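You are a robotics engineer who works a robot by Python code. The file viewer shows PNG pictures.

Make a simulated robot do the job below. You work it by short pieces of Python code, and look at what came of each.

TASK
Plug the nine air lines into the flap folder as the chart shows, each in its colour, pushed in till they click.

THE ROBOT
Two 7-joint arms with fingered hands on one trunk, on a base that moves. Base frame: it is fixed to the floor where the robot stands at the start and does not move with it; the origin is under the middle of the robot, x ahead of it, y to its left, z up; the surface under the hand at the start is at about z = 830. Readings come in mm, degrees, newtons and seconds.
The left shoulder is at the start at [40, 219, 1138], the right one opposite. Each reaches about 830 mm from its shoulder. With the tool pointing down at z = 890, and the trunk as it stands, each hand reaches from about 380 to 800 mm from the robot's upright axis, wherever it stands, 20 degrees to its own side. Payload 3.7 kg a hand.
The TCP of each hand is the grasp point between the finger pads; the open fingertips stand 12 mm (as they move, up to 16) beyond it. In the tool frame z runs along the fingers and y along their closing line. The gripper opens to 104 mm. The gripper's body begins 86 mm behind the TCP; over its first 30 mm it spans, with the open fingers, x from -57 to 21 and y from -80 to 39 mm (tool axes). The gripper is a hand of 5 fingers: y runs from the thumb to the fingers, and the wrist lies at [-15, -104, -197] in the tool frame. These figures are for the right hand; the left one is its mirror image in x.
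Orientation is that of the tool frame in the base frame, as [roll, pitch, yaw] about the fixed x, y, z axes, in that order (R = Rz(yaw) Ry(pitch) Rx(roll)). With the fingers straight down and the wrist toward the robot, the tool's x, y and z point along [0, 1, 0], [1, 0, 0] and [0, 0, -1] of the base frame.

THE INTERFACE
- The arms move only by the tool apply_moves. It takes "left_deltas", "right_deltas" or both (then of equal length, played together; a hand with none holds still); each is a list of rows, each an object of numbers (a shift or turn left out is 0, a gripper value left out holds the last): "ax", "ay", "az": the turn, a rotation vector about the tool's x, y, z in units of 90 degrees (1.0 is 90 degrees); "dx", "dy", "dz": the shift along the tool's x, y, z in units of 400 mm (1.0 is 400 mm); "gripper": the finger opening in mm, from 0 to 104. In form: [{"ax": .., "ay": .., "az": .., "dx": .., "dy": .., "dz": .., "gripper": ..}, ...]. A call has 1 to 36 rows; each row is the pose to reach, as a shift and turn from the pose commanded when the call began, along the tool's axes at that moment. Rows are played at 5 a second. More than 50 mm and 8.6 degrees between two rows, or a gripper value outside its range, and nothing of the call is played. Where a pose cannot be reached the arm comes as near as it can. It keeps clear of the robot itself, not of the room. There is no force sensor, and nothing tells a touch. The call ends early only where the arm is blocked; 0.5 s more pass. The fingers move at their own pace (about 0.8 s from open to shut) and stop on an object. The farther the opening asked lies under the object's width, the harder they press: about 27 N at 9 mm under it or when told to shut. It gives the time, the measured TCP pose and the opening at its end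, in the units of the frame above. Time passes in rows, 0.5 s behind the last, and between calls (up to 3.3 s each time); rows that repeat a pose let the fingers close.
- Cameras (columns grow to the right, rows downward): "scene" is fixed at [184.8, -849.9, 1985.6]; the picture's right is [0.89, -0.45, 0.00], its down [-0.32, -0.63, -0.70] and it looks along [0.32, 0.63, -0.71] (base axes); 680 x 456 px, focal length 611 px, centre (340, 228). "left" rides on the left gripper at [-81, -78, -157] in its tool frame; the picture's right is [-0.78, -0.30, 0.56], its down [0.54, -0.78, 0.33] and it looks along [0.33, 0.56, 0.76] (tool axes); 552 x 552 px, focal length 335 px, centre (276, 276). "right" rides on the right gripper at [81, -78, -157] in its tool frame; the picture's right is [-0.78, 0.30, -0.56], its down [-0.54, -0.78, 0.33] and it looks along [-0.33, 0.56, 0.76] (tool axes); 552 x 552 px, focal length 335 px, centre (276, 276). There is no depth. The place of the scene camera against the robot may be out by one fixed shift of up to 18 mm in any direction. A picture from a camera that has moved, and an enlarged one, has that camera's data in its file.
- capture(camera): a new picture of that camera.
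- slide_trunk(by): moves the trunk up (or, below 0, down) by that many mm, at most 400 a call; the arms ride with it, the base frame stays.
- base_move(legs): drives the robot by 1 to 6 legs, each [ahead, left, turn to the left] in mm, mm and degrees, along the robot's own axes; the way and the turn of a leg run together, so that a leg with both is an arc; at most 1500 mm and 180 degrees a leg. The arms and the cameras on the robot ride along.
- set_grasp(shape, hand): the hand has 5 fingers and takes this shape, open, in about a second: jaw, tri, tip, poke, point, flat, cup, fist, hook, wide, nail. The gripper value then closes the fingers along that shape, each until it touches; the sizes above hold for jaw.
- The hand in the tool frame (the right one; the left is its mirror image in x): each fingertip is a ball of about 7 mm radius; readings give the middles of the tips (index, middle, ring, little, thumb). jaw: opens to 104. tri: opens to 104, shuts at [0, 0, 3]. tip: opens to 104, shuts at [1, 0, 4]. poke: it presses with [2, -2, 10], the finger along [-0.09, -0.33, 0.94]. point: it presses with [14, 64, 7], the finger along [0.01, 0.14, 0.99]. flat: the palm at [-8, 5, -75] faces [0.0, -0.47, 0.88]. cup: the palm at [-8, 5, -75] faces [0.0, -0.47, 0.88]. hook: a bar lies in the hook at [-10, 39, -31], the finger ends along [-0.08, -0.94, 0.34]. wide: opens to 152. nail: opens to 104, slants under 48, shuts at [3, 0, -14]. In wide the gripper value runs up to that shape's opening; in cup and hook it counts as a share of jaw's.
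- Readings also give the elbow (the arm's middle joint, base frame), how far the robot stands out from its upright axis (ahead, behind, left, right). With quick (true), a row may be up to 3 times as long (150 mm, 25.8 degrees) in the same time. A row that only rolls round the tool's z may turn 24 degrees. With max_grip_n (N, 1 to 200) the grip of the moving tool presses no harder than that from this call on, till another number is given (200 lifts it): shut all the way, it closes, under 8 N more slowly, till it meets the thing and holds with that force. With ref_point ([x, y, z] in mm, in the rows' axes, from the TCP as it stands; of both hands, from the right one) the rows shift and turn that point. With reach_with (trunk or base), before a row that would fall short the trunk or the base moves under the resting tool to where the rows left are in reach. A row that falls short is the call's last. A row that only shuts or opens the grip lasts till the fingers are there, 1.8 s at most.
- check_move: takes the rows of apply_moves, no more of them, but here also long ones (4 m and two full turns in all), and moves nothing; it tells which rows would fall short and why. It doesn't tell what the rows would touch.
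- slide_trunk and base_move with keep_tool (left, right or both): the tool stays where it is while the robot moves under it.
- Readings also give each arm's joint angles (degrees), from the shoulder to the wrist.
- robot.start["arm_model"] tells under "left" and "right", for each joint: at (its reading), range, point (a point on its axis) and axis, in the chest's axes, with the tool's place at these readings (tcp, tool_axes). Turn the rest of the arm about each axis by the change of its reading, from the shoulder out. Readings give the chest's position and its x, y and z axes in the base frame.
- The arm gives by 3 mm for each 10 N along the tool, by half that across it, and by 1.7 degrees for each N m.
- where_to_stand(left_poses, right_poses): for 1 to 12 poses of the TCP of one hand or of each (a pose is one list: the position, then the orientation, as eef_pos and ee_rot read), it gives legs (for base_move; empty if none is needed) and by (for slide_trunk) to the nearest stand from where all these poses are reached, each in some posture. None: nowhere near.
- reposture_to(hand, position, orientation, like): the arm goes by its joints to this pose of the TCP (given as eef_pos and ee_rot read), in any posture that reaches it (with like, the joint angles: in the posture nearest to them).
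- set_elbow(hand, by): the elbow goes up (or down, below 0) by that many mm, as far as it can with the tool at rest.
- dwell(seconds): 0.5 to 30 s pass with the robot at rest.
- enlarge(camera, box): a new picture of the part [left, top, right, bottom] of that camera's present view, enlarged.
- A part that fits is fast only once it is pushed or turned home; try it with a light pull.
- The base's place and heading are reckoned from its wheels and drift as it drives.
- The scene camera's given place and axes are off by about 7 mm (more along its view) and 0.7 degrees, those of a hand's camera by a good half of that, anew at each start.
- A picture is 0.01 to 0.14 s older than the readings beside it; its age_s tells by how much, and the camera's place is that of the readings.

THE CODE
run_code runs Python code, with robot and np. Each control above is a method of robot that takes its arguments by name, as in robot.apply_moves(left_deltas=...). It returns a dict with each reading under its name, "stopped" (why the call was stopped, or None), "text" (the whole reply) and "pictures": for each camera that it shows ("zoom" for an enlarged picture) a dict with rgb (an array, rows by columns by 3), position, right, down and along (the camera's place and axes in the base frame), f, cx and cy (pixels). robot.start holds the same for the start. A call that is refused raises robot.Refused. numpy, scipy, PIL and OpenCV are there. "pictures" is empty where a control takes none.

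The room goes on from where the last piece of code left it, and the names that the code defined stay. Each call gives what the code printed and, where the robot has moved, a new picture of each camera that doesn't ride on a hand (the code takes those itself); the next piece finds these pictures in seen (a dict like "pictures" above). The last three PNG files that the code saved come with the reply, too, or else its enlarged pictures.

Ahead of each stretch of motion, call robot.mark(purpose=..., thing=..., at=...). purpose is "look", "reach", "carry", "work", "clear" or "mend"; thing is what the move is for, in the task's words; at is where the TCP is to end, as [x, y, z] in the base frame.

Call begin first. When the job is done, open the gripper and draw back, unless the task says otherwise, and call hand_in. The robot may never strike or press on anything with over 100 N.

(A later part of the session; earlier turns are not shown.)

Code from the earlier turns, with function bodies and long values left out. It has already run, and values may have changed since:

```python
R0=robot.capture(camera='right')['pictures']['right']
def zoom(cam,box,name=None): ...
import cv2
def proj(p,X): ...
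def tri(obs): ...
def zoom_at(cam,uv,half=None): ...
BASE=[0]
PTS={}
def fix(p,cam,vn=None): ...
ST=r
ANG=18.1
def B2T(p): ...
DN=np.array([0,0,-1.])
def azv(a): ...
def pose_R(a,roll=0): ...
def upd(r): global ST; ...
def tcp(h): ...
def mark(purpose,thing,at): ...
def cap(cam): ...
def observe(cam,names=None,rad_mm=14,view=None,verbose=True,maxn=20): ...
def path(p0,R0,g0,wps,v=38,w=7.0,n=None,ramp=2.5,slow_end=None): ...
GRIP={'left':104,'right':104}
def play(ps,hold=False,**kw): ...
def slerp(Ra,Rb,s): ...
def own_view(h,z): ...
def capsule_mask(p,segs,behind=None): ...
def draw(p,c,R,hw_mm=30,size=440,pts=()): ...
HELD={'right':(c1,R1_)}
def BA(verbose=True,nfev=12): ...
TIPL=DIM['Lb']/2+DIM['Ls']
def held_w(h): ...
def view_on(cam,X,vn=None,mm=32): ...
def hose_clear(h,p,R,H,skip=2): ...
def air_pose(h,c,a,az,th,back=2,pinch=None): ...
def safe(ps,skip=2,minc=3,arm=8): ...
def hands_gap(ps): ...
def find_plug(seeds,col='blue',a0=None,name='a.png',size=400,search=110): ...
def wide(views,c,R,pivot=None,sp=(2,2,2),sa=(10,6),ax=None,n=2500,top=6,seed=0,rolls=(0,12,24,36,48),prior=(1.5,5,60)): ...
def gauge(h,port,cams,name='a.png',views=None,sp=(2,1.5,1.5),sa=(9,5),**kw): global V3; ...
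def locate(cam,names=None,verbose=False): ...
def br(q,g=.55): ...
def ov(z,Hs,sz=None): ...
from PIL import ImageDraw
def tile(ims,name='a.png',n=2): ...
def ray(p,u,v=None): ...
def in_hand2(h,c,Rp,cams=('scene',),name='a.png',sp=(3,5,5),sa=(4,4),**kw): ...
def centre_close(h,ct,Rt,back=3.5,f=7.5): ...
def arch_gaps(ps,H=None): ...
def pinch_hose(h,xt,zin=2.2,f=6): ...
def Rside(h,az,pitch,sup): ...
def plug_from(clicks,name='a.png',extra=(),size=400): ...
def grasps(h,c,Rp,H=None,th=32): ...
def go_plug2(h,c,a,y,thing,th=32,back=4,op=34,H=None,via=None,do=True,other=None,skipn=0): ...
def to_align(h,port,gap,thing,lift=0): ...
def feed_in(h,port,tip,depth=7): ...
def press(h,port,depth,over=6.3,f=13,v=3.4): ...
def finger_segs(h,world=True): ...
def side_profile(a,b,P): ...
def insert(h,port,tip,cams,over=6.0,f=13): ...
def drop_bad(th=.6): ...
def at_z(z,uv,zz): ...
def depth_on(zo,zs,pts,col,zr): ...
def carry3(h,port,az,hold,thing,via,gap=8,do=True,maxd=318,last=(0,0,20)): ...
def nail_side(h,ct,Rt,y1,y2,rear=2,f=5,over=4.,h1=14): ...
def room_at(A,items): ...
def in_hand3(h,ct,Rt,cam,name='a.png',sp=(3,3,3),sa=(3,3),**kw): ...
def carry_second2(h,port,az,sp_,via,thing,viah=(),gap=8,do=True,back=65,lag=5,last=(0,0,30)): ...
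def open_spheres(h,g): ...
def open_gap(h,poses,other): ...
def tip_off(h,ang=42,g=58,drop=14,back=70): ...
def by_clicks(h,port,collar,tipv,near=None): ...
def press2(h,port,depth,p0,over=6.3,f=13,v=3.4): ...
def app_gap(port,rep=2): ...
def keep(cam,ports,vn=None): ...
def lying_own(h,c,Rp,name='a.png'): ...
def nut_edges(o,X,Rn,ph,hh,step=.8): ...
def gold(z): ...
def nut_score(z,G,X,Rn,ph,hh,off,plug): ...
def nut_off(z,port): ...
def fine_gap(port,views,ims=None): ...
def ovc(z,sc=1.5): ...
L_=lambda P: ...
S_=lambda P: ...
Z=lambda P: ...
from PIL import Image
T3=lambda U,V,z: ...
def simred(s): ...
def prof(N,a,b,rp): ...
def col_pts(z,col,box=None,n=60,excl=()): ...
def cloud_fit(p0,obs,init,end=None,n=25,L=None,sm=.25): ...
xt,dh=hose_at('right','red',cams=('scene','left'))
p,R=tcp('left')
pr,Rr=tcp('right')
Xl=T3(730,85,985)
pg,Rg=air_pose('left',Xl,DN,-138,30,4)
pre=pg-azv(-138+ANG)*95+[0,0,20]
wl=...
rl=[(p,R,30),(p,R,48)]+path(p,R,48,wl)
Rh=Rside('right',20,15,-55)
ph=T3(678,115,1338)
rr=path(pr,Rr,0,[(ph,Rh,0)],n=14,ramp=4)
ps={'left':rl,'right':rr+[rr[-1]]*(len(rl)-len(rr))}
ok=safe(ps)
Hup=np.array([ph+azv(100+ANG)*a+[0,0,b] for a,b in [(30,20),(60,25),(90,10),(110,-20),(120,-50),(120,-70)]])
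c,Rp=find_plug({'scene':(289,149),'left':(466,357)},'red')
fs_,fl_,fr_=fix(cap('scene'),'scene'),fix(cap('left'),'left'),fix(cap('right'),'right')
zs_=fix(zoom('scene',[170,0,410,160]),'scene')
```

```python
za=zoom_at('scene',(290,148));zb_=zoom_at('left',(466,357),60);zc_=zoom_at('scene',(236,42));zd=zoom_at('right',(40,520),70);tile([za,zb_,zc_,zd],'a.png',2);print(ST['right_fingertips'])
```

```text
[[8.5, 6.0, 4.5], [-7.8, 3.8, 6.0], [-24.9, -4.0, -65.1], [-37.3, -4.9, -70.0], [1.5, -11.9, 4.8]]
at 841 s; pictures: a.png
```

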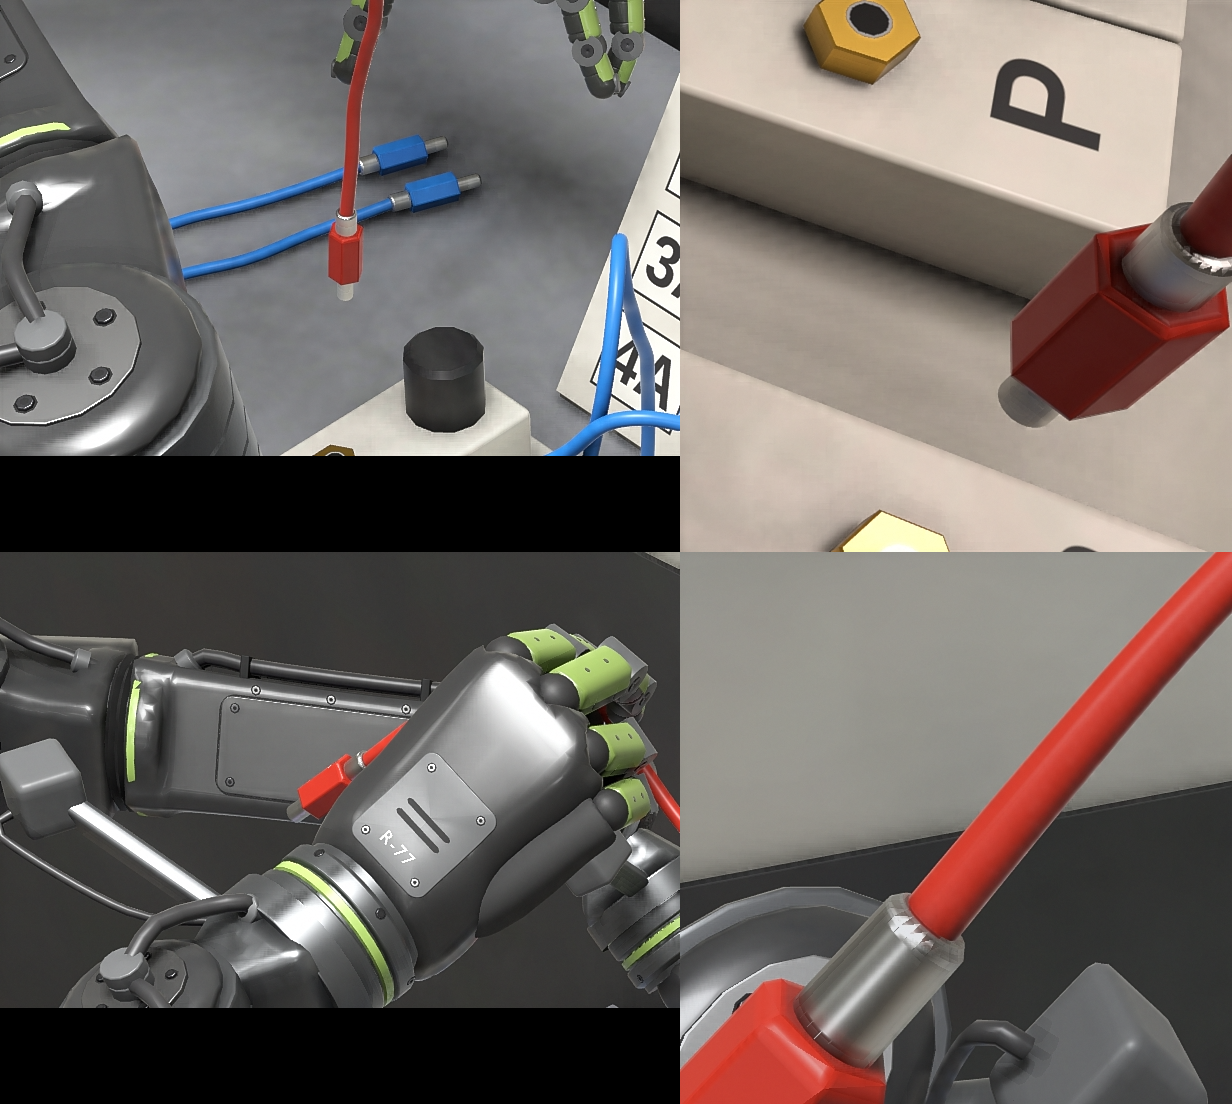

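```python
c,Rp=plug_from([('scene',za,(346,217),(345,256)),('left',zb_,(1203-680,238),(1115-680,322))]);Y=grasps('left',c,Rp)
F1,F2=fix(dict(zc_,base=BASE[0]),'scene'),fix(dict(zd,base=BASE[0]),'right');Cu,e=tri([(F1,362,759-552),(F2,930-680,922-552)]);o,d=ray(F1,293,818-552);d/=np.linalg.norm(d);b=(Cu-o)@d;s_=np.sqrt(54**2-(np.linalg.norm(Cu-o)**2-b*b));print('upper collar',B2T(Cu),e,'tips',B2T(o+d*(b+s_)),B2T(o+d*(b-s_)))
Cl=c-Rp[:,0]*27;pr=tcp('right')[0]
obs=[(zs_,col_pts(zs_,'red',(325,100,420,410),50)),(fr_,col_pts(fr_,'red',(60,320,420,552),50,excl=[(230,470,375,552)])),(fix(cap('left'),'left'),col_pts(cap('left'),'red',(485,240,552,340),15))]
H=cloud_fit(Cu,obs,np.array([Cu,pr,T3(700,60,1230),T3(700,90,1130),Cl]),end=Cl);tile([ov(zs_,[H]),ov(fr_,[H])],'b.png',2)
```

```text
left sees ['2A', 'P'] corr [-0.05, -0.05, -0.15, 0.03, 0.02, -0.04] maxres px 0.0
clicks [0.3, 0.3] [0.3, 0.3] len 22.3
plug [681.8 110.3 996. ] axis [-0.01, 0.1, -0.99] score [86. 98.]
0 az -54 reach 12 hands 30 hose None room 89 {}
1 az -114 reach 30 hands 82 hose None room 87 {}
2 az -174 reach 41 hands 101 hose None room 91 {}
upper collar [ 638.9  212.  1291.3] [0.8, 0.8] tips [ 629.9  251.2 1255.3] [ 589.7  190.2 1295.7]
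cost 33 [[639, 211, 1292], [650, 182, 1318], [663, 150, 1338], [677, 114, 1332], [684, 85, 1305], [688, 54, 1280], [689, 31, 1249], [690, 44, 1212], [689, 66, 1179], [687, 82, 1142], [685, 94, 1103], [684, 102, 1064], [683, 107, 1024]]
at 841 s; pictures: a.png, b.png
```

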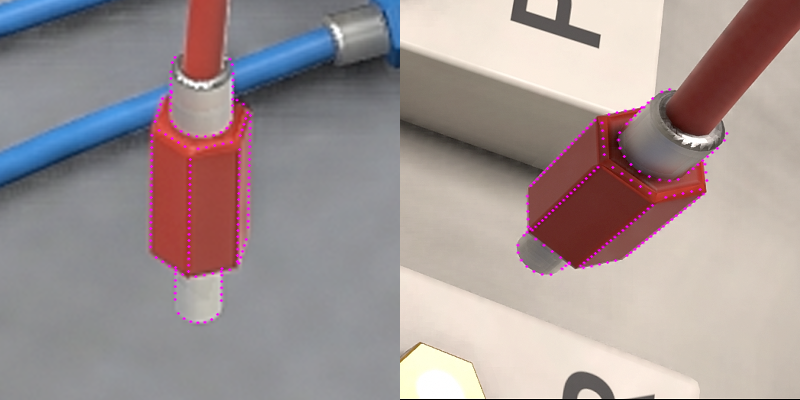

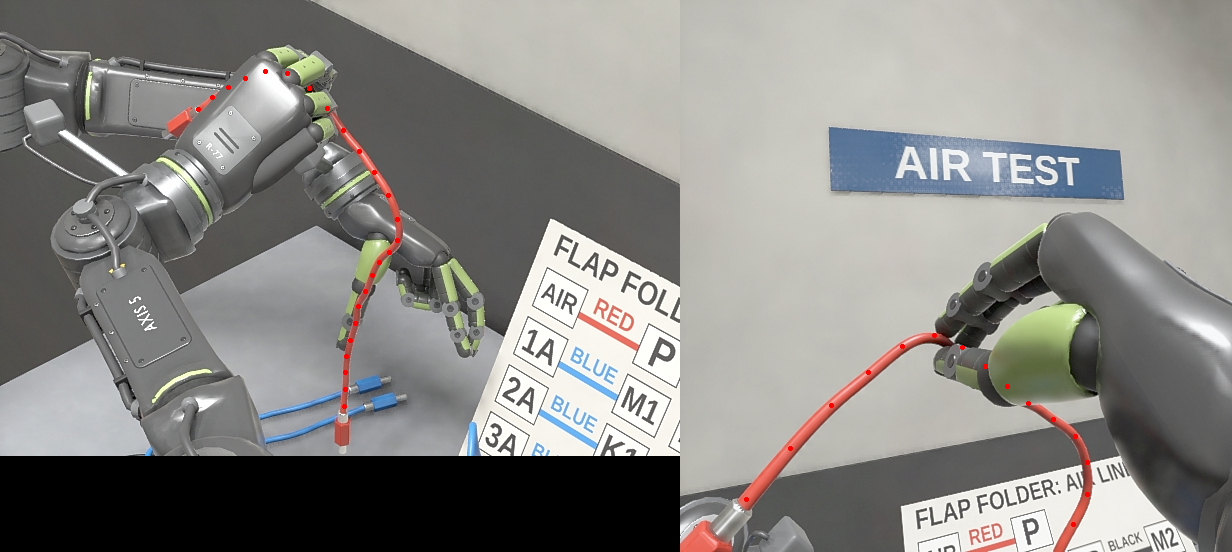

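```python
pg,Rg,ps=go_plug2('left',c,Rp[:,0],Y[1],'red line AIR-P',th=31,back=4.5,H=H)
p,R=tcp('left');ct,Rt=in_hand3('left',R.T@(c-p),R.T@Rp,'scene')
```

```text
left 10 rows {'table': 187, 'board': 100, 'chart': 73, 'wall': 197, 'plugs': 159} arm 272 q [  94.   55. -104.  114.   58.  -46.   87.] elbow [ 602.  528. 1234.] margin 29 max j2 63
hands 80 {} [107, 90, 67, 58, 46, 38, 28, 21, 14, 12]
left t 843.0 tcp [ 682.1  112.1 1004.8] gap 33.4 q [  96.   55. -105.  115.   58.  -46.   89.] elbow [ 599.   529.7 1235.9] chest z 1221.7
   err [-0.4  1.   1.5] [-0.1 -0.2  0.2]
own [ 8.7  0.9 -1.2] [43.] other [-2.   4.8 -3.9] [96.] -> [ 8.5  0.9 -1.4] theta 34.1 ay 7.7 | back 1.2 off-axis -9.6 side 0.9
at 846 s; pictures: scene, a.png
```

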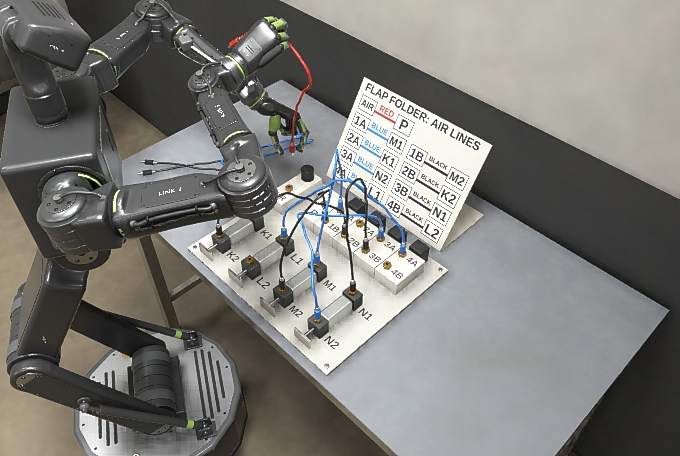

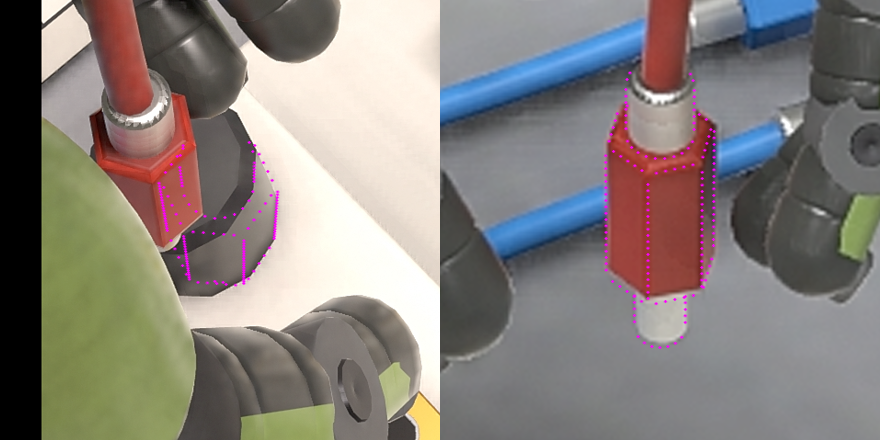

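```python
za=zoom_at('scene',(292,148));zb_=zoom_at('left',proj(own_view('left',R0),np.array([0,0,0.])),90);zs_=fix(zoom('scene',[170,0,410,160]),'scene');tile([za,zb_,zs_,cap('right')],'a.png',2);print(ST['right_fingertips'],ST['time'])
```

```text
[[8.5, 6.0, 4.5], [-7.8, 3.8, 6.0], [-24.9, -4.0, -65.1], [-37.3, -4.9, -70.0], [1.5, -11.9, 4.8]] 843.0
at 850 s; pictures: a.png
```

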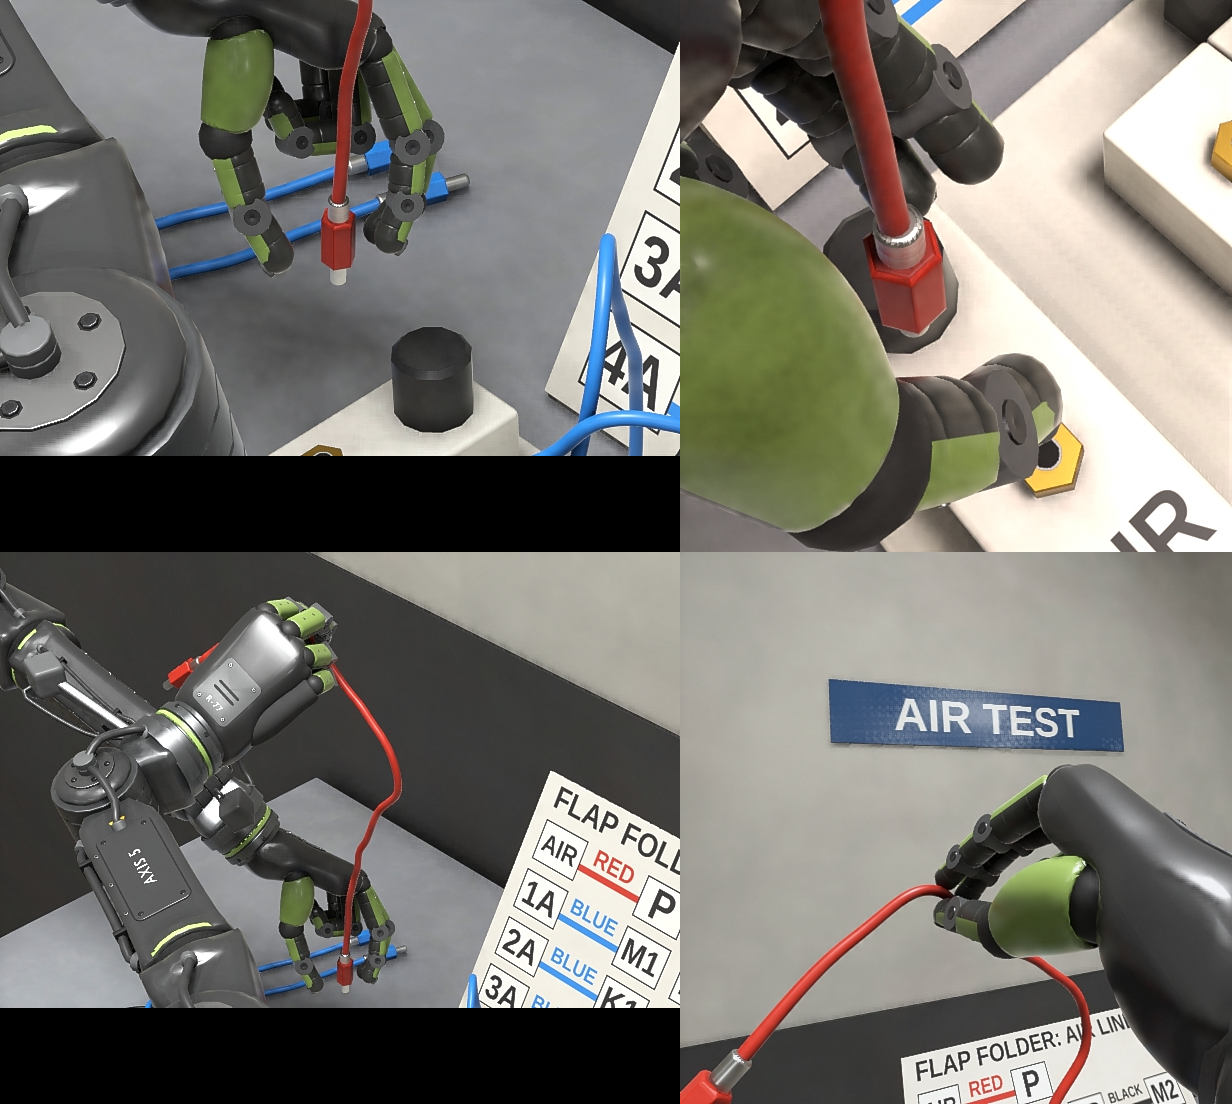

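```python
uv=proj(own_view('left',R0),np.array([0,0,0.]));zz=[zoom_at('left',uv,90) for i in range(5)]
for z in zz:
    P=col_pts(z,'red',(150,250,330,360),9999);print(P.mean(0).round(1))
za=zoom_at('scene',(292,148));zb_=zz[-1];tile([za,zb_],'a.png',2)
```

```text
[237.2 270.5]
[232.2 269.4]
[234.4 269.9]
[233.8 269.8]
[233.6 271.4]
at 850 s; pictures: a.png
```

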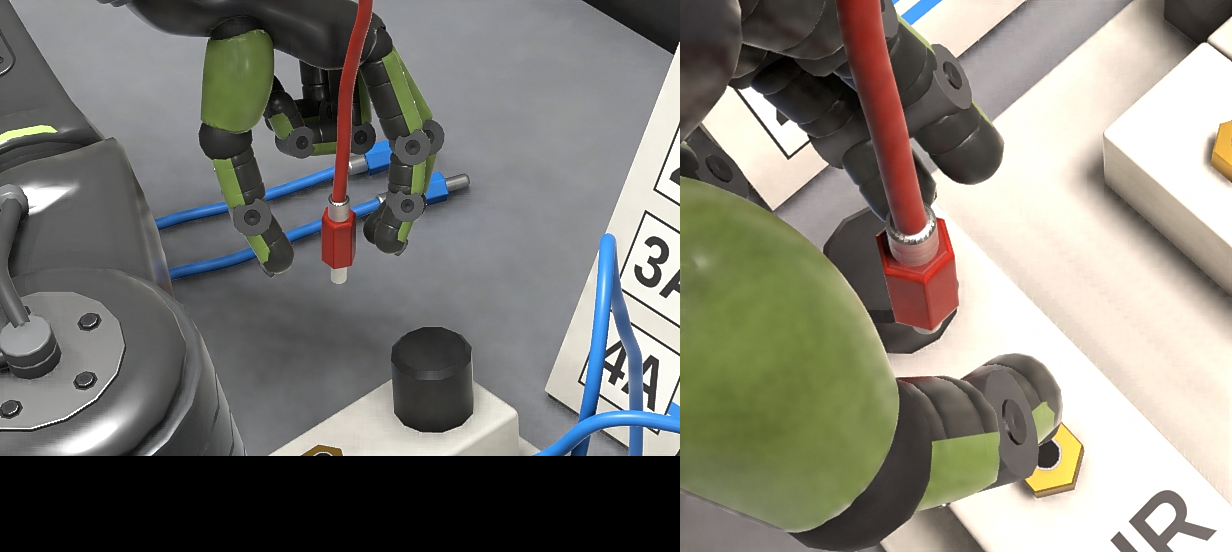

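```python
c,Rp=plug_from([('scene',za,(339,203),(339,240)),('left',zb_,(911-680,228),(921-680,284))],name='b.png');p,R=tcp('left');print('tool',R.T@(c-p))
ct,Rt=in_hand3('left',R.T@(c-p),R.T@Rp,'scene',sp=(2,2,2));print('roll',np.degrees(np.arctan2(Rt[1,2],Rt[1,1]))%60)
```

```text
left sees ['2A', 'P'] corr [-0.82, 0.11, 0.46, -0.09, 0.05, -0.09] maxres px 0.01
clicks [0.1, 0.1] [0.9, 0.9] len 22.6
plug [689.8 116.  996.8] axis [0.03, 0.12, -0.99] score [100.  88.]
tool [9.3 5.8 4. ]
own [9.1 6.4 2.9] [79.] other [7.4 5.2 3.8] [106.] -> [9.2 6.5 3.1] theta 32.7 ay 2.3 | back 5.2 off-axis -7.8 side 6.5
roll 56.92236046814783
at 850 s; pictures: b.png, a.png
```

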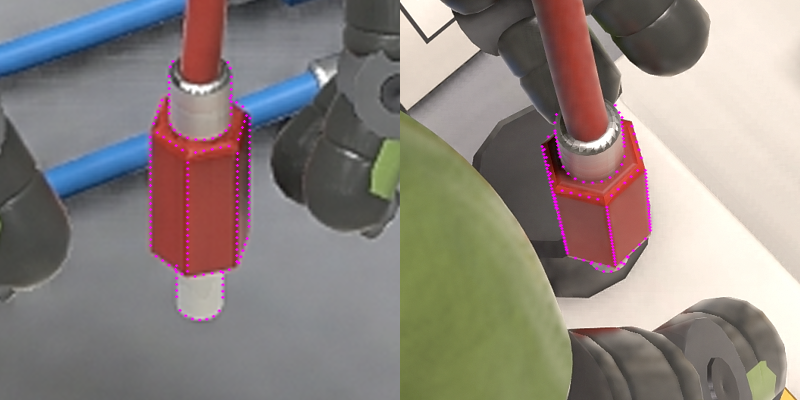

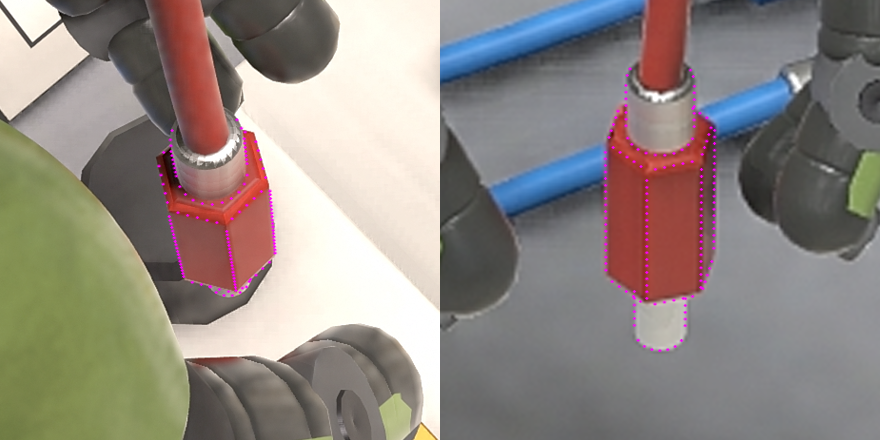

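```python
c,Rp=centre_close('left',ct,Rt,back=4.5);p,R=tcp('left');ct,Rt=in_hand3('left',R.T@(c-p),R.T@Rp,'scene',sp=(2,2,2),sa=(6,4));HELD['left']=(ct,Rt)
```

```text
left t 851.9 tcp [ 691.7  115.4 1003.3] gap 5.1 q [  96.   56. -105.  114.   60.  -45.   86.] elbow [ 598.   532.6 1235.4] chest z 1221.7
[-9.1, 5.9, 3.1] [9.3, 11.7, 5.2] [-0.8, -11.0, 2.9]
own [3.7 3.8 4. ] [48.] other [ 5.  -0.2  4.9] [66.] -> [3.6 3.6 3.8] theta 25.3 ay 19.1 | back 3.2 off-axis -2.9 side 3.6
at 852 s; pictures: scene, a.png
```

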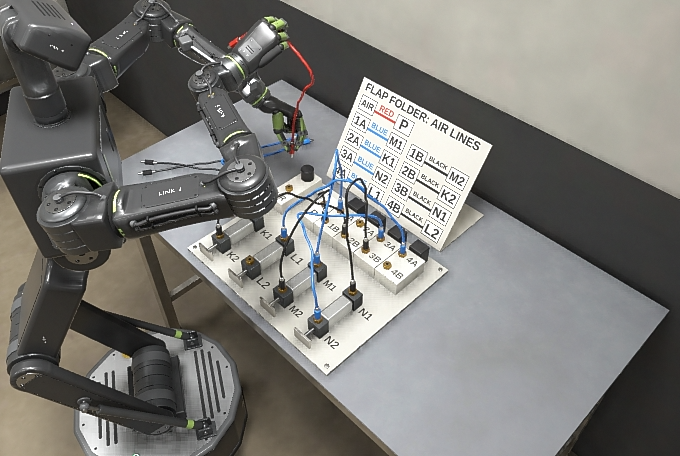

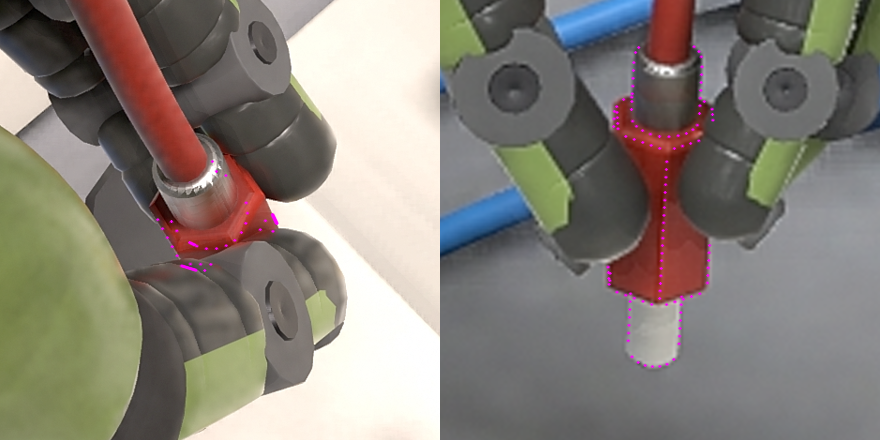

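```python
ct,Rt=in_hand2('left',c,Rp,sp=(2,2,2),sa=(6,4));HELD['left']=(ct,Rt)
```

```text
in hand [3.7 0.1 3.9] theta 24.4 ay -4.2 | pinch is back 2.2 off-axis -3.0 side 0.1 score [22. 65.] off [[-0.0, 0.0, -0.0], [0.1, -0.6, 0.5]]
    {'index': [-6.4, 11.3, 5.8], 'middle': [2.7, -4.6, 11.6], 'thumb': [-1.9, 3.7, -11.1]}
at 852 s; pictures: a.png
```

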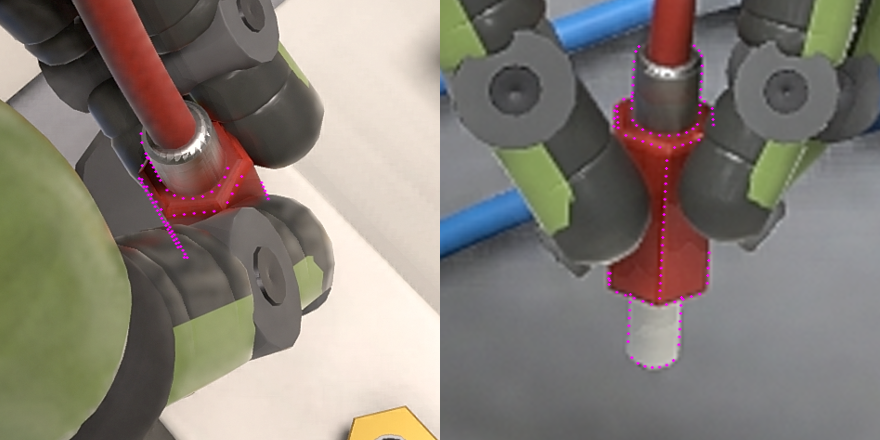

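```python
hold=(T3(712,48,1222),Rside('right',20,20,-58))
ps=carry3('left','P',-98,hold,'red line AIR-P',[(T3(691,55,978),.5)],gap=9,do=True,maxd=345,last=(0,4,16))
tip,Rp=gauge('left','P',('scene',),sp=(2,2,2),sa=(8,5))
```

```text
left 10 rows {'table': 107, 'board': 42, 'chart': 125, 'wall': 321, 'plugs': 28} arm 191 q [  82.   32. -104.   98.   32.  -52.  111.] elbow [ 624.  403. 1177.] margin 31 max j2 54
right 10 rows {'table': 315, 'board': 261, 'chart': 294, 'wall': 353, 'plugs': 217} arm 236 q [ 89.  23. -93. 108. -18. -57. 132.] elbow [ 314. -219. 1214.] margin 31 max j2 23
44 {'l:1A': (26, 2)} {'3A': 179, '2B': 122, '1B': 59, '1A': 46, '3B': 192, '4A': 152} 333 303
left t 855.2 tcp [691.2  -0.8 923.3] gap 2.0 q [  82.   32. -103.   99.   32.  -53.  110.] elbow [ 623.5  403.5 1178.2] chest z 1220.4
   err [-0.9  1.  -0.2] [ 0.3  0.3 -0.1]
right t 855.2 tcp [ 712.5   50.1 1221.8] gap 0.1 q [ 89.  23. -92. 108. -18. -58. 132.] elbow [ 312.1 -216.5 1213.5] chest z 1220.4
   err [ 0.5  2.1 -0.2] [ 0.4  0.2 -0. ]
[-9.2, 5.9, 3.9] [-0.8, -11.0, 2.9] [8.5, 6.0, 4.5] [1.5, -11.9, 4.8]
tip-port (U,V,z) [-2.85, 0.43, 7.84] tilt [-2.2  0.2] score [32.] in hand [ 3.2 -0.7  5.1] theta 23.6 ay -6.1
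   others [([-0.3, 3.1, 6.3], 32), ([3.6, -4.3, 5.6], 30), ([-2.4, 1.7, 7.0], 29)]
at 855 s; pictures: scene, a.png
```

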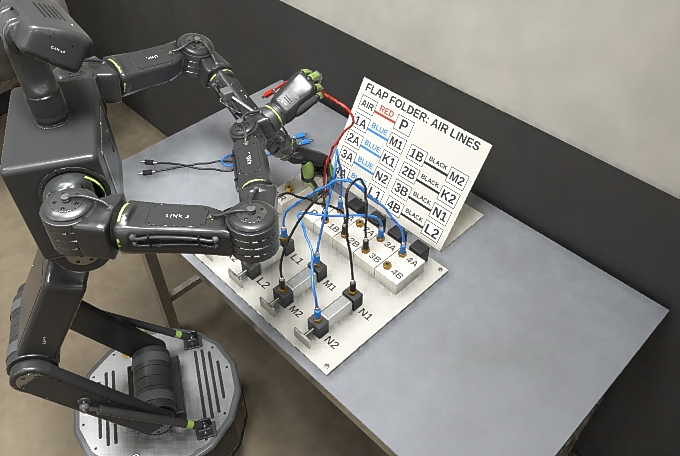

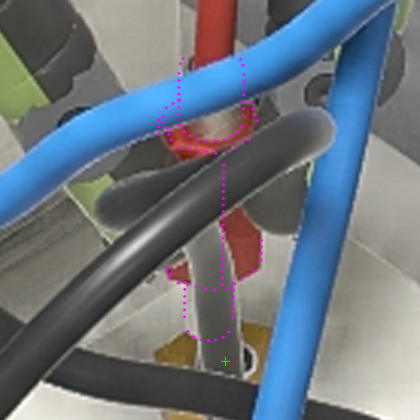

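```python
print(ST['left_fingertips'])
vn=locate('left',verbose=True);v1=view_on('left',PTS['P']+[0,0,25],vn);v2=view_on('scene',PTS['P']+[0,0,25]);c,Rp=held_w('left')
tile([v1,v2,cap('left'),cap('right')],'a.png',2)
```

```text
[[-9.2, 5.9, 3.9], [9.6, 11.4, 5.1], [25.2, -5.6, -64.8], [36.9, -5.3, -68.1], [-0.8, -11.0, 2.9]]
left sees ['2A', 'AIR'] corr [-1.05, -0.48, 0.9, -0.07, 0.05, 0.01] maxres px 0.0
at 855 s; pictures: a.png
```

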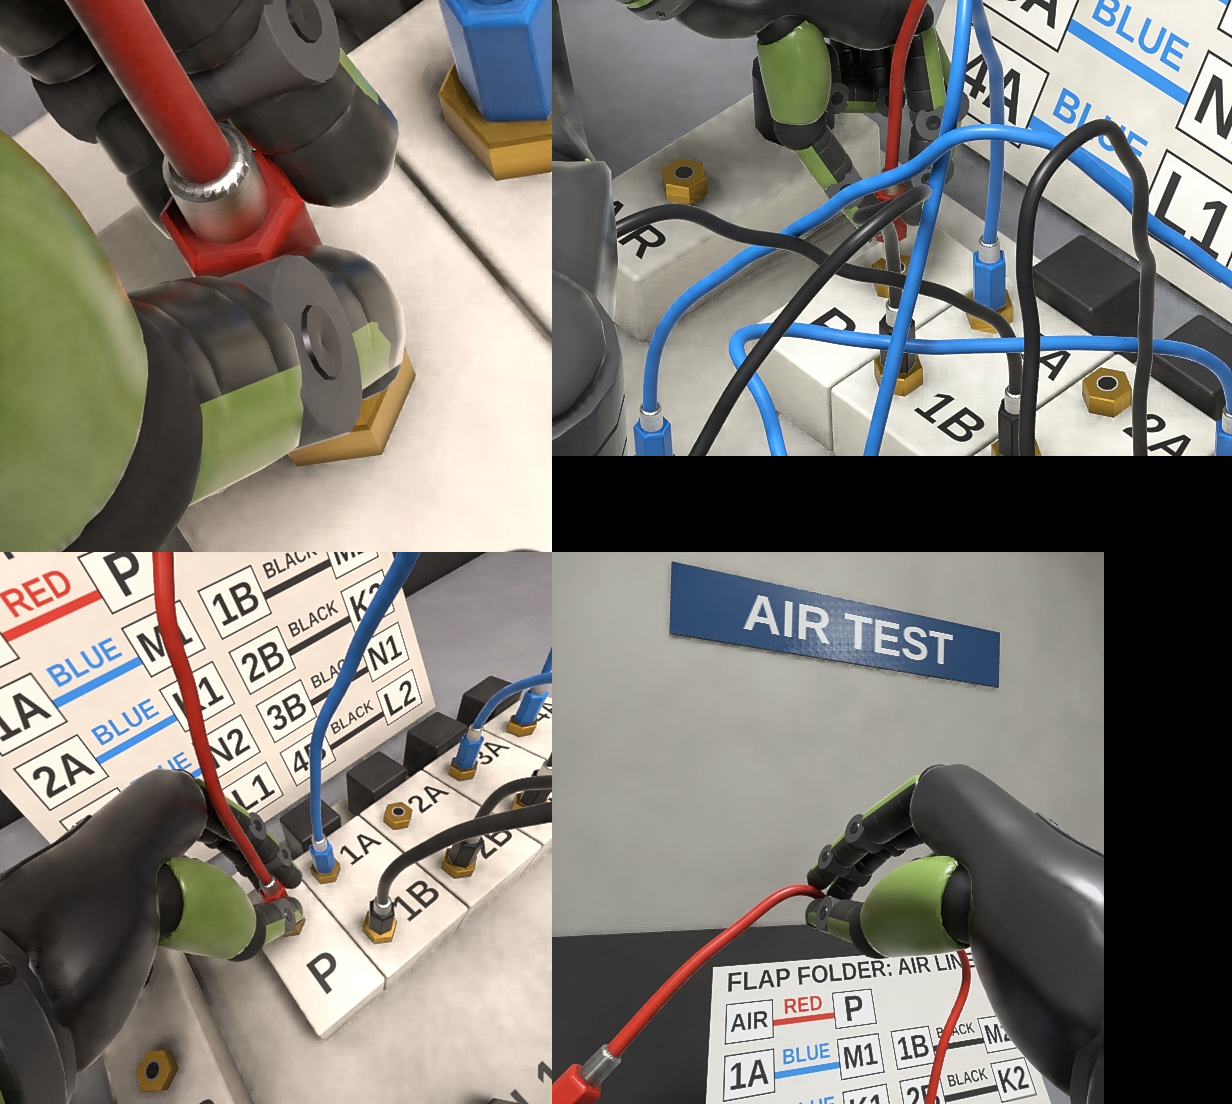

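```python
c,Rp=held_w('left');u0,v0=proj(v2,c);k=7;box=(int(u0-60),int(v0-60),int(u0+60),int(v0+75));im=br(v2,.75).crop(box).resize((120*k,135*k),Image.BICUBIC);print(box);d=ImageDraw.Draw(im)
for i in range(0,140,10): d.line([0,i*k,8,i*k],fill='yellow');d.line([i*k,0,i*k,8],fill='yellow');d.text((10,i*k),str(box[1]+i),fill='yellow');d.text((i*k+2,10),str(box[0]+i),fill='yellow')
tile([im],'a.png',1)
```

```text
(278, 151, 398, 286)
at 855 s; pictures: a.png
```

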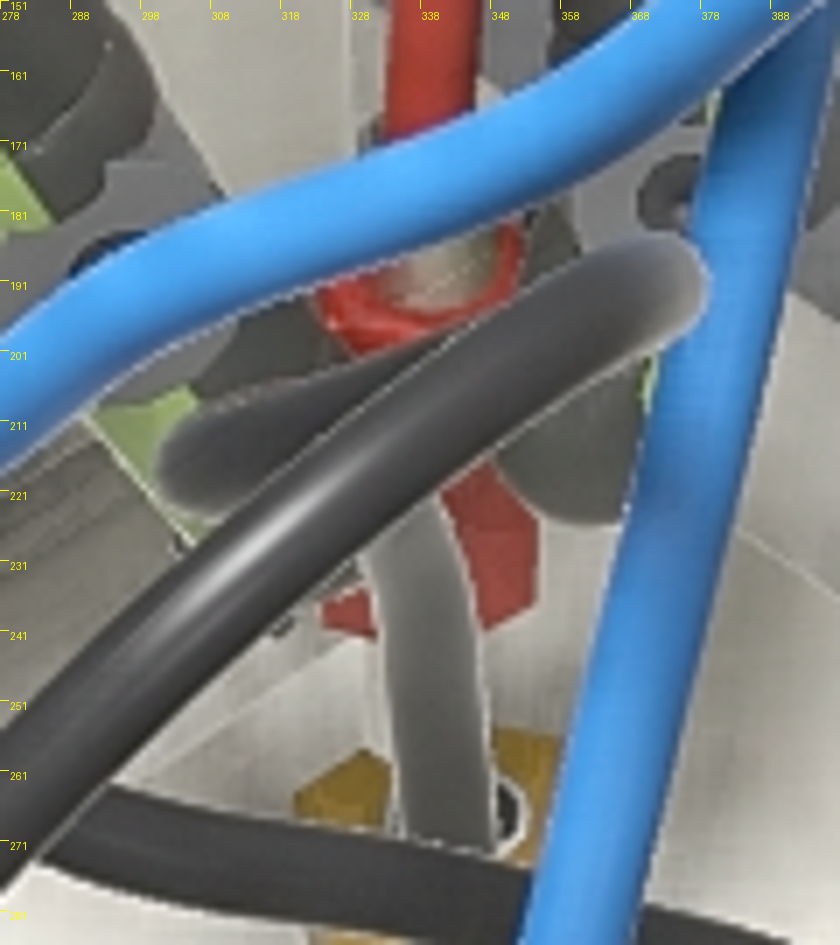

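```python
def occ(z,lines):
    m=np.zeros(z['rgb'].shape[:2],np.uint8)
    for P,w in lines: cv2.polylines(m,[np.array(P,np.int32)],False,1,w)
    return m>0
OCP=[([(278,209),(298,194),(323,183),(348,174),(368,162),(385,150)],17),([(278,268),(300,244),(325,220),(350,204),(372,192)],19),([(308,217),(340,206)],16),([(333,222),(338,235),(341,255),(341,272)],16),([(390,155),(375,210),(360,285)],18),([(285,268),(320,276),(355,283),(400,295)],14)]
zP0=v2
def gauge2(h,port,views,masks,sp=(2,1.5,1.5),sa=(6,4),name='a.png',**kw):
    c,Rp=held_w(h);p,R=tcp(h)
    for z,m in zip(views,masks):
        z['mask']=capsule_mask(z,finger_segs(h),c)
        if m is not None: z['mask']|=m
        if (c+Rp[:,0]*TIPL-PTS[port])[2]<1 and np.linalg.norm((c-PTS[port])[:2])<8: z['mask']|=capsule_mask(z,[(PTS[port]-[0,0,4.5],PTS[port]-[0,0,14],4)])
    fs=wide(views,c,Rp,sp=sp,sa=sa,ax=R[:,1],**kw);c,Rp,sc,off=fs[0];tip=c+Rp[:,0]*TIPL;HELD[h]=(R.T@(c-p),R.T@Rp)
    print('tip-port (U,V,z)',B2T(tip-PTS[port]).round(2).tolist(),'tilt',np.degrees(B2T(Rp[:,0]*100)[:2]/100).round(1),'score',np.round(sc),'in hand',HELD[h][0],'theta',round(np.degrees(np.arctan2(HELD[h][1][0,0]*(-1 if h=='right' else 1),HELD[h][1][2,0])),1),'ay',round(np.degrees(HELD[h][1][1,0]),1))
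    print('   others',[(B2T(f[0]+f[1][:,0]*TIPL-PTS[port]).round(1).tolist(),round(sum(f[2]))) for f in fs[1:5]])
    tile([draw(z,c+o,Rp,26,size=600,pts=[PTS[port]]) for z,o in zip(views,off)],name,len(views));return tip,Rp
tip,Rp=gauge2('left','P',[v1,v2],[None,occ(v2,OCP)],n=4000)
```

```text
tip-port (U,V,z) [-1.74, 1.19, 6.66] tilt [-1.9 -0.3] score [39. 21.] in hand [ 4.8 -0.1  5.7] theta 23.2 ay -5.7
   others [([-1.8, 1.2, 6.6], 60), ([-1.7, 1.2, 6.5], 60), ([-2.0, 1.2, 6.7], 59), ([-1.9, 0.1, 6.8], 46)]
at 855 s; pictures: a.png
```

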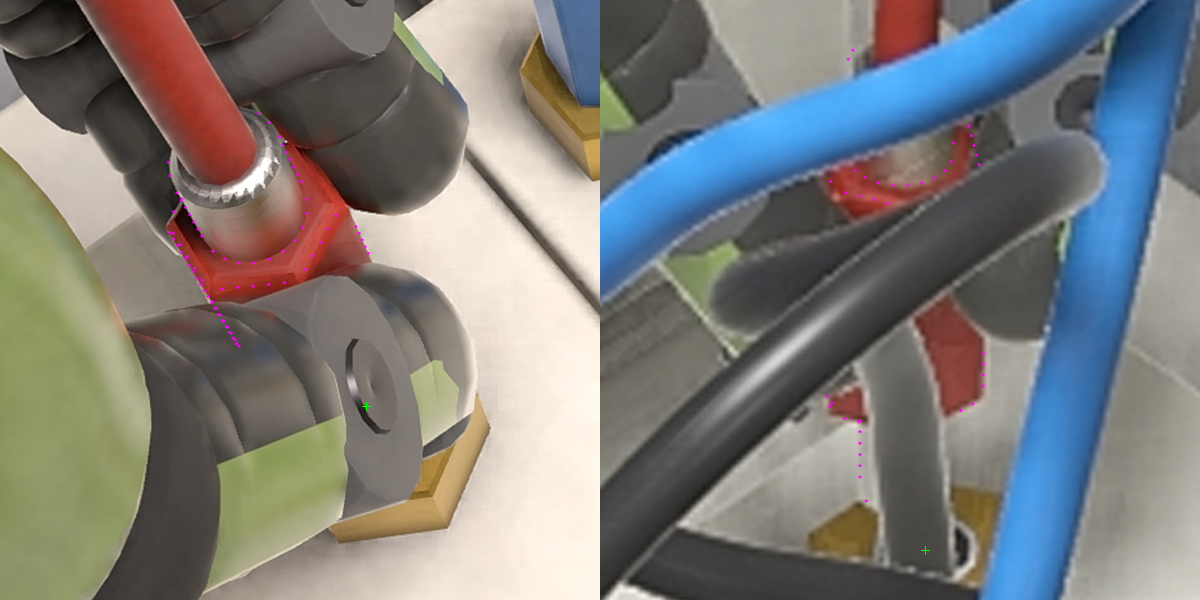

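```python
to_align('left','P',3.0,'red plug into P')
def vP():
    vn=locate('left');v1=view_on('left',held_w('left')[0],vn);z=fix(zoom('scene',BOXP),'scene');z['slack']=.15;return [v1,z]
f_=fix(cap('scene'),'scene');uv=proj(f_,PTS['P']+[0,0,25]);l=int(np.clip(round(uv[0]-57),0,680-114));t=int(np.clip(round(uv[1]-38),0,456-76));BOXP=[l,t,l+114,t+76]
V_=vP();tip,Rp=gauge2('left','P',V_,[None,occ(V_[1],OCP)],sp=(1.5,1,1),sa=(3,3),n=3000)
```

```text
left 2 rows {'table': 102, 'board': 41, 'chart': 125, 'wall': 332, 'plugs': 26} arm 188 q [  81.   31. -104.   99.   30.  -53.  111.] elbow [ 624.  400. 1173.] margin 43 max j2 31
45 {'l:1A': (24, 2)}
left t 856.2 tcp [691.6  -3.2 921. ] gap 3.2 q [  81.   32. -104.   99.   30.  -54.  112.] elbow [ 621.6  401.7 1171.2] chest z 1220.4
   err [-0.1 -1.   1.4] [-0.3  0.2 -0. ]
left sees ['2A', 'AIR'] corr [-0.85, 0.15, 1.16, -0.01, 0.02, 0.09] maxres px 0.0
tip-port (U,V,z) [-0.04, 0.11, 3.81] tilt [-0.3 -0.7] score [43. 25.] in hand [ 6.3 -0.4  5.6] theta 22.8 ay -5.5
   others [([-0.1, 0.0, 4.0], 68), ([-0.1, 0.0, 4.0], 66), ([-0.6, -1.0, 3.9], 50), ([-0.2, -0.7, 3.7], 49)]
at 856 s; pictures: scene, a.png
```

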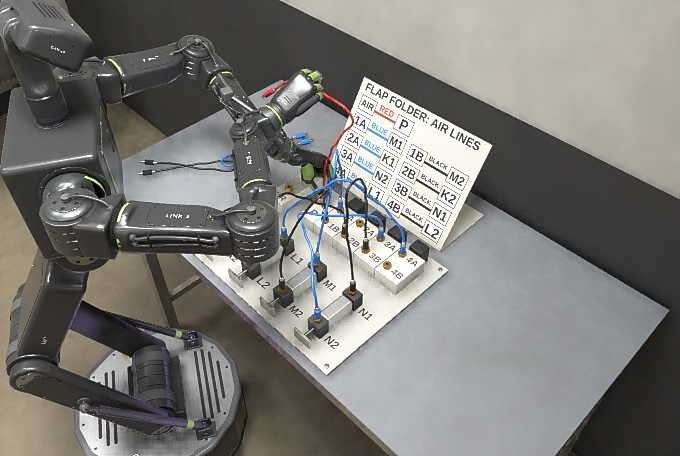

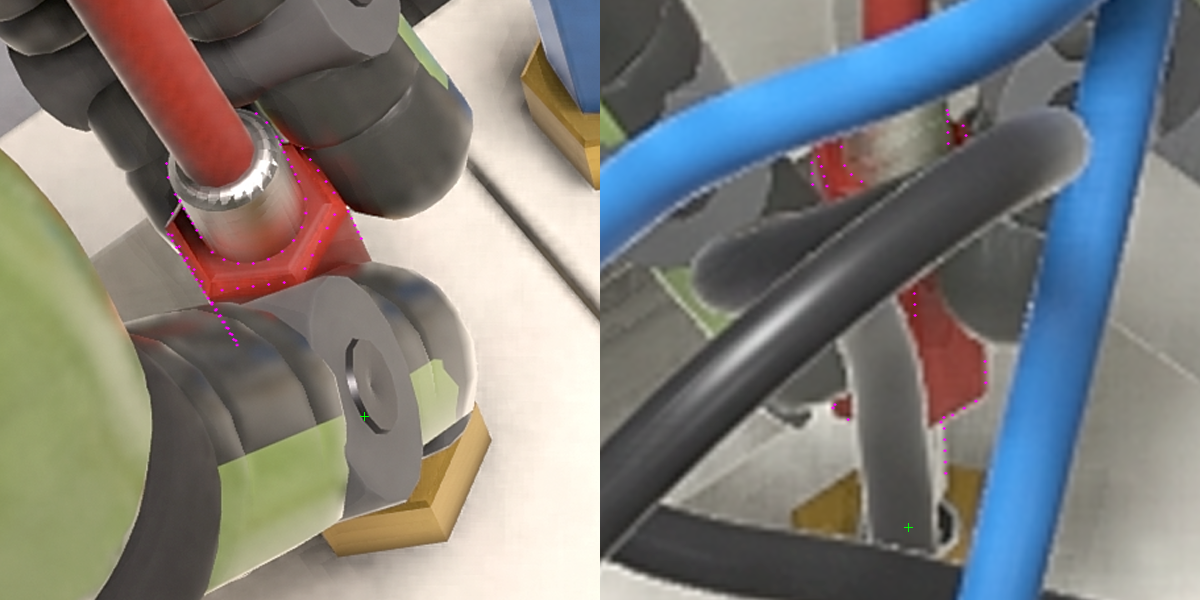

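```python
feed_in('left','P',tip); V_=vP(); tip,Rp=gauge2('left','P',V_,[None,occ(V_[1],OCP)],sp=(2,.7,.7),sa=(3,3),n=3000)
```

```text
tcp [693.   -3.2 911.1] lag [ 1.2 -0.9  2.3] tips [-8.6, 5.7, 3.0] [9.1, 10.1, 4.4] [-0.7, -10.5, 2.4]
left sees ['2A', 'AIR'] corr [-0.81, -0.56, 0.35, -0.07, 0.05, -0.01] maxres px 0.0
tip-port (U,V,z) [1.37, -1.0, -4.19] tilt [ 1.2 -0.9] score [33.  6.] in hand [ 4.5 -0.6  4.3] theta 22.6 ay -4.3
   others [([2.0, -0.2, -3.4], 38), ([2.1, -0.9, -3.0], 38), ([-0.1, -0.0, -5.1], 38), ([0.2, -0.3, -3.9], 35)]
at 858 s; pictures: scene, a.png
```

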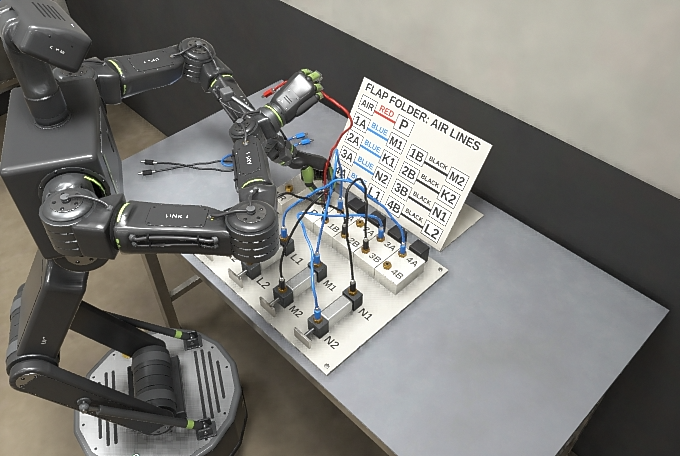

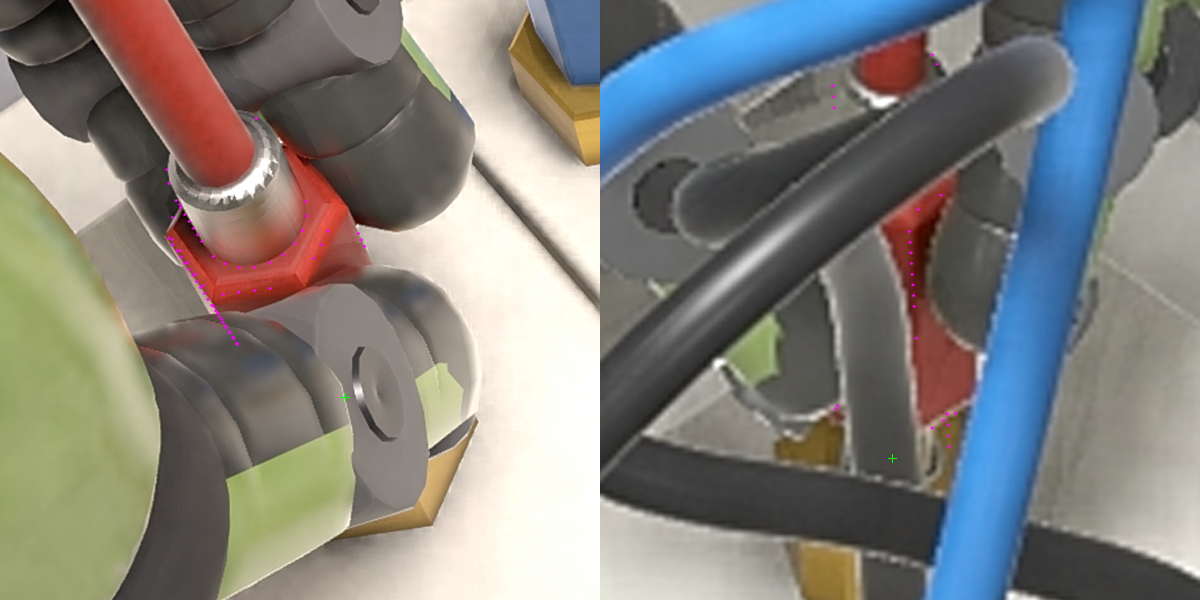

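```python
press('left','P',4.5);V_=vP();tile([br(V_[0],.8),br(V_[1],.8).crop((270,150,410,300)).resize((560,600),Image.BICUBIC)],'b.png',2)
def gap2(port,views,masks,h=None,guess=2,name='a.png',sp=3):
    X=PTS[port]+[0,0,13+guess]
    for z,m in zip(views,masks):
        z['mask']=capsule_mask(z,[(PTS[port]-[0,0,4.5],PTS[port]-[0,0,14],4)])
        if h: z['mask']|=capsule_mask(z,finger_segs(h),X)
        if m is not None: z['mask']|=m
    fs=wide(views,X,pose_R(DN),pivot=PTS[port]-[0,0,5],sp=(sp,.3,.3),sa=(1.5,1.5),n=1500,top=4,prior=(1,1.5,60));c,Rp,sc,off=fs[0];g=(c+Rp[:,0]*13-PTS[port])[2]
    print(port,'gap',round(g,2),'front',B2T(c+Rp[:,0]*13-PTS[port]),'tilt',np.degrees(B2T(Rp[:,0]*100)[:2]/100).round(1),'score',np.round(sc),[round((f[0]+f[1][:,0]*13-PTS[port])[2],1) for f in fs[1:]])
    if h: p,R=tcp(h);HELD[h]=(R.T@(c-p),R.T@Rp);print('in hand',HELD[h][0])
    tile([draw(z,c+o,Rp,26,size=500) for z,o in zip(views,off)],name,len(views));return g
g=gap2('P',V_,[None,occ(V_[1],OCP)],'left')
```

```text
tcp [693.4  -3.2 899.9] lag [2.4 0.  6.9] tips [-8.7, 5.0, 2.8] [10.0, 9.6, 3.0] [-2.0, -9.2, 2.5]
left sees ['2A', 'AIR'] corr [-0.6, -0.42, -0.15, -0.06, 0.05, 0.03] maxres px 0.0
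P gap 12.01 front [-0.6  0.1 12. ] tilt [-1.1  0.8] score [29.  7.] [np.float64(0.8), np.float64(10.5), np.float64(2.3)]
in hand [-0.8 -0.8 -8.1]
at 860 s; pictures: scene, b.png, a.png
```

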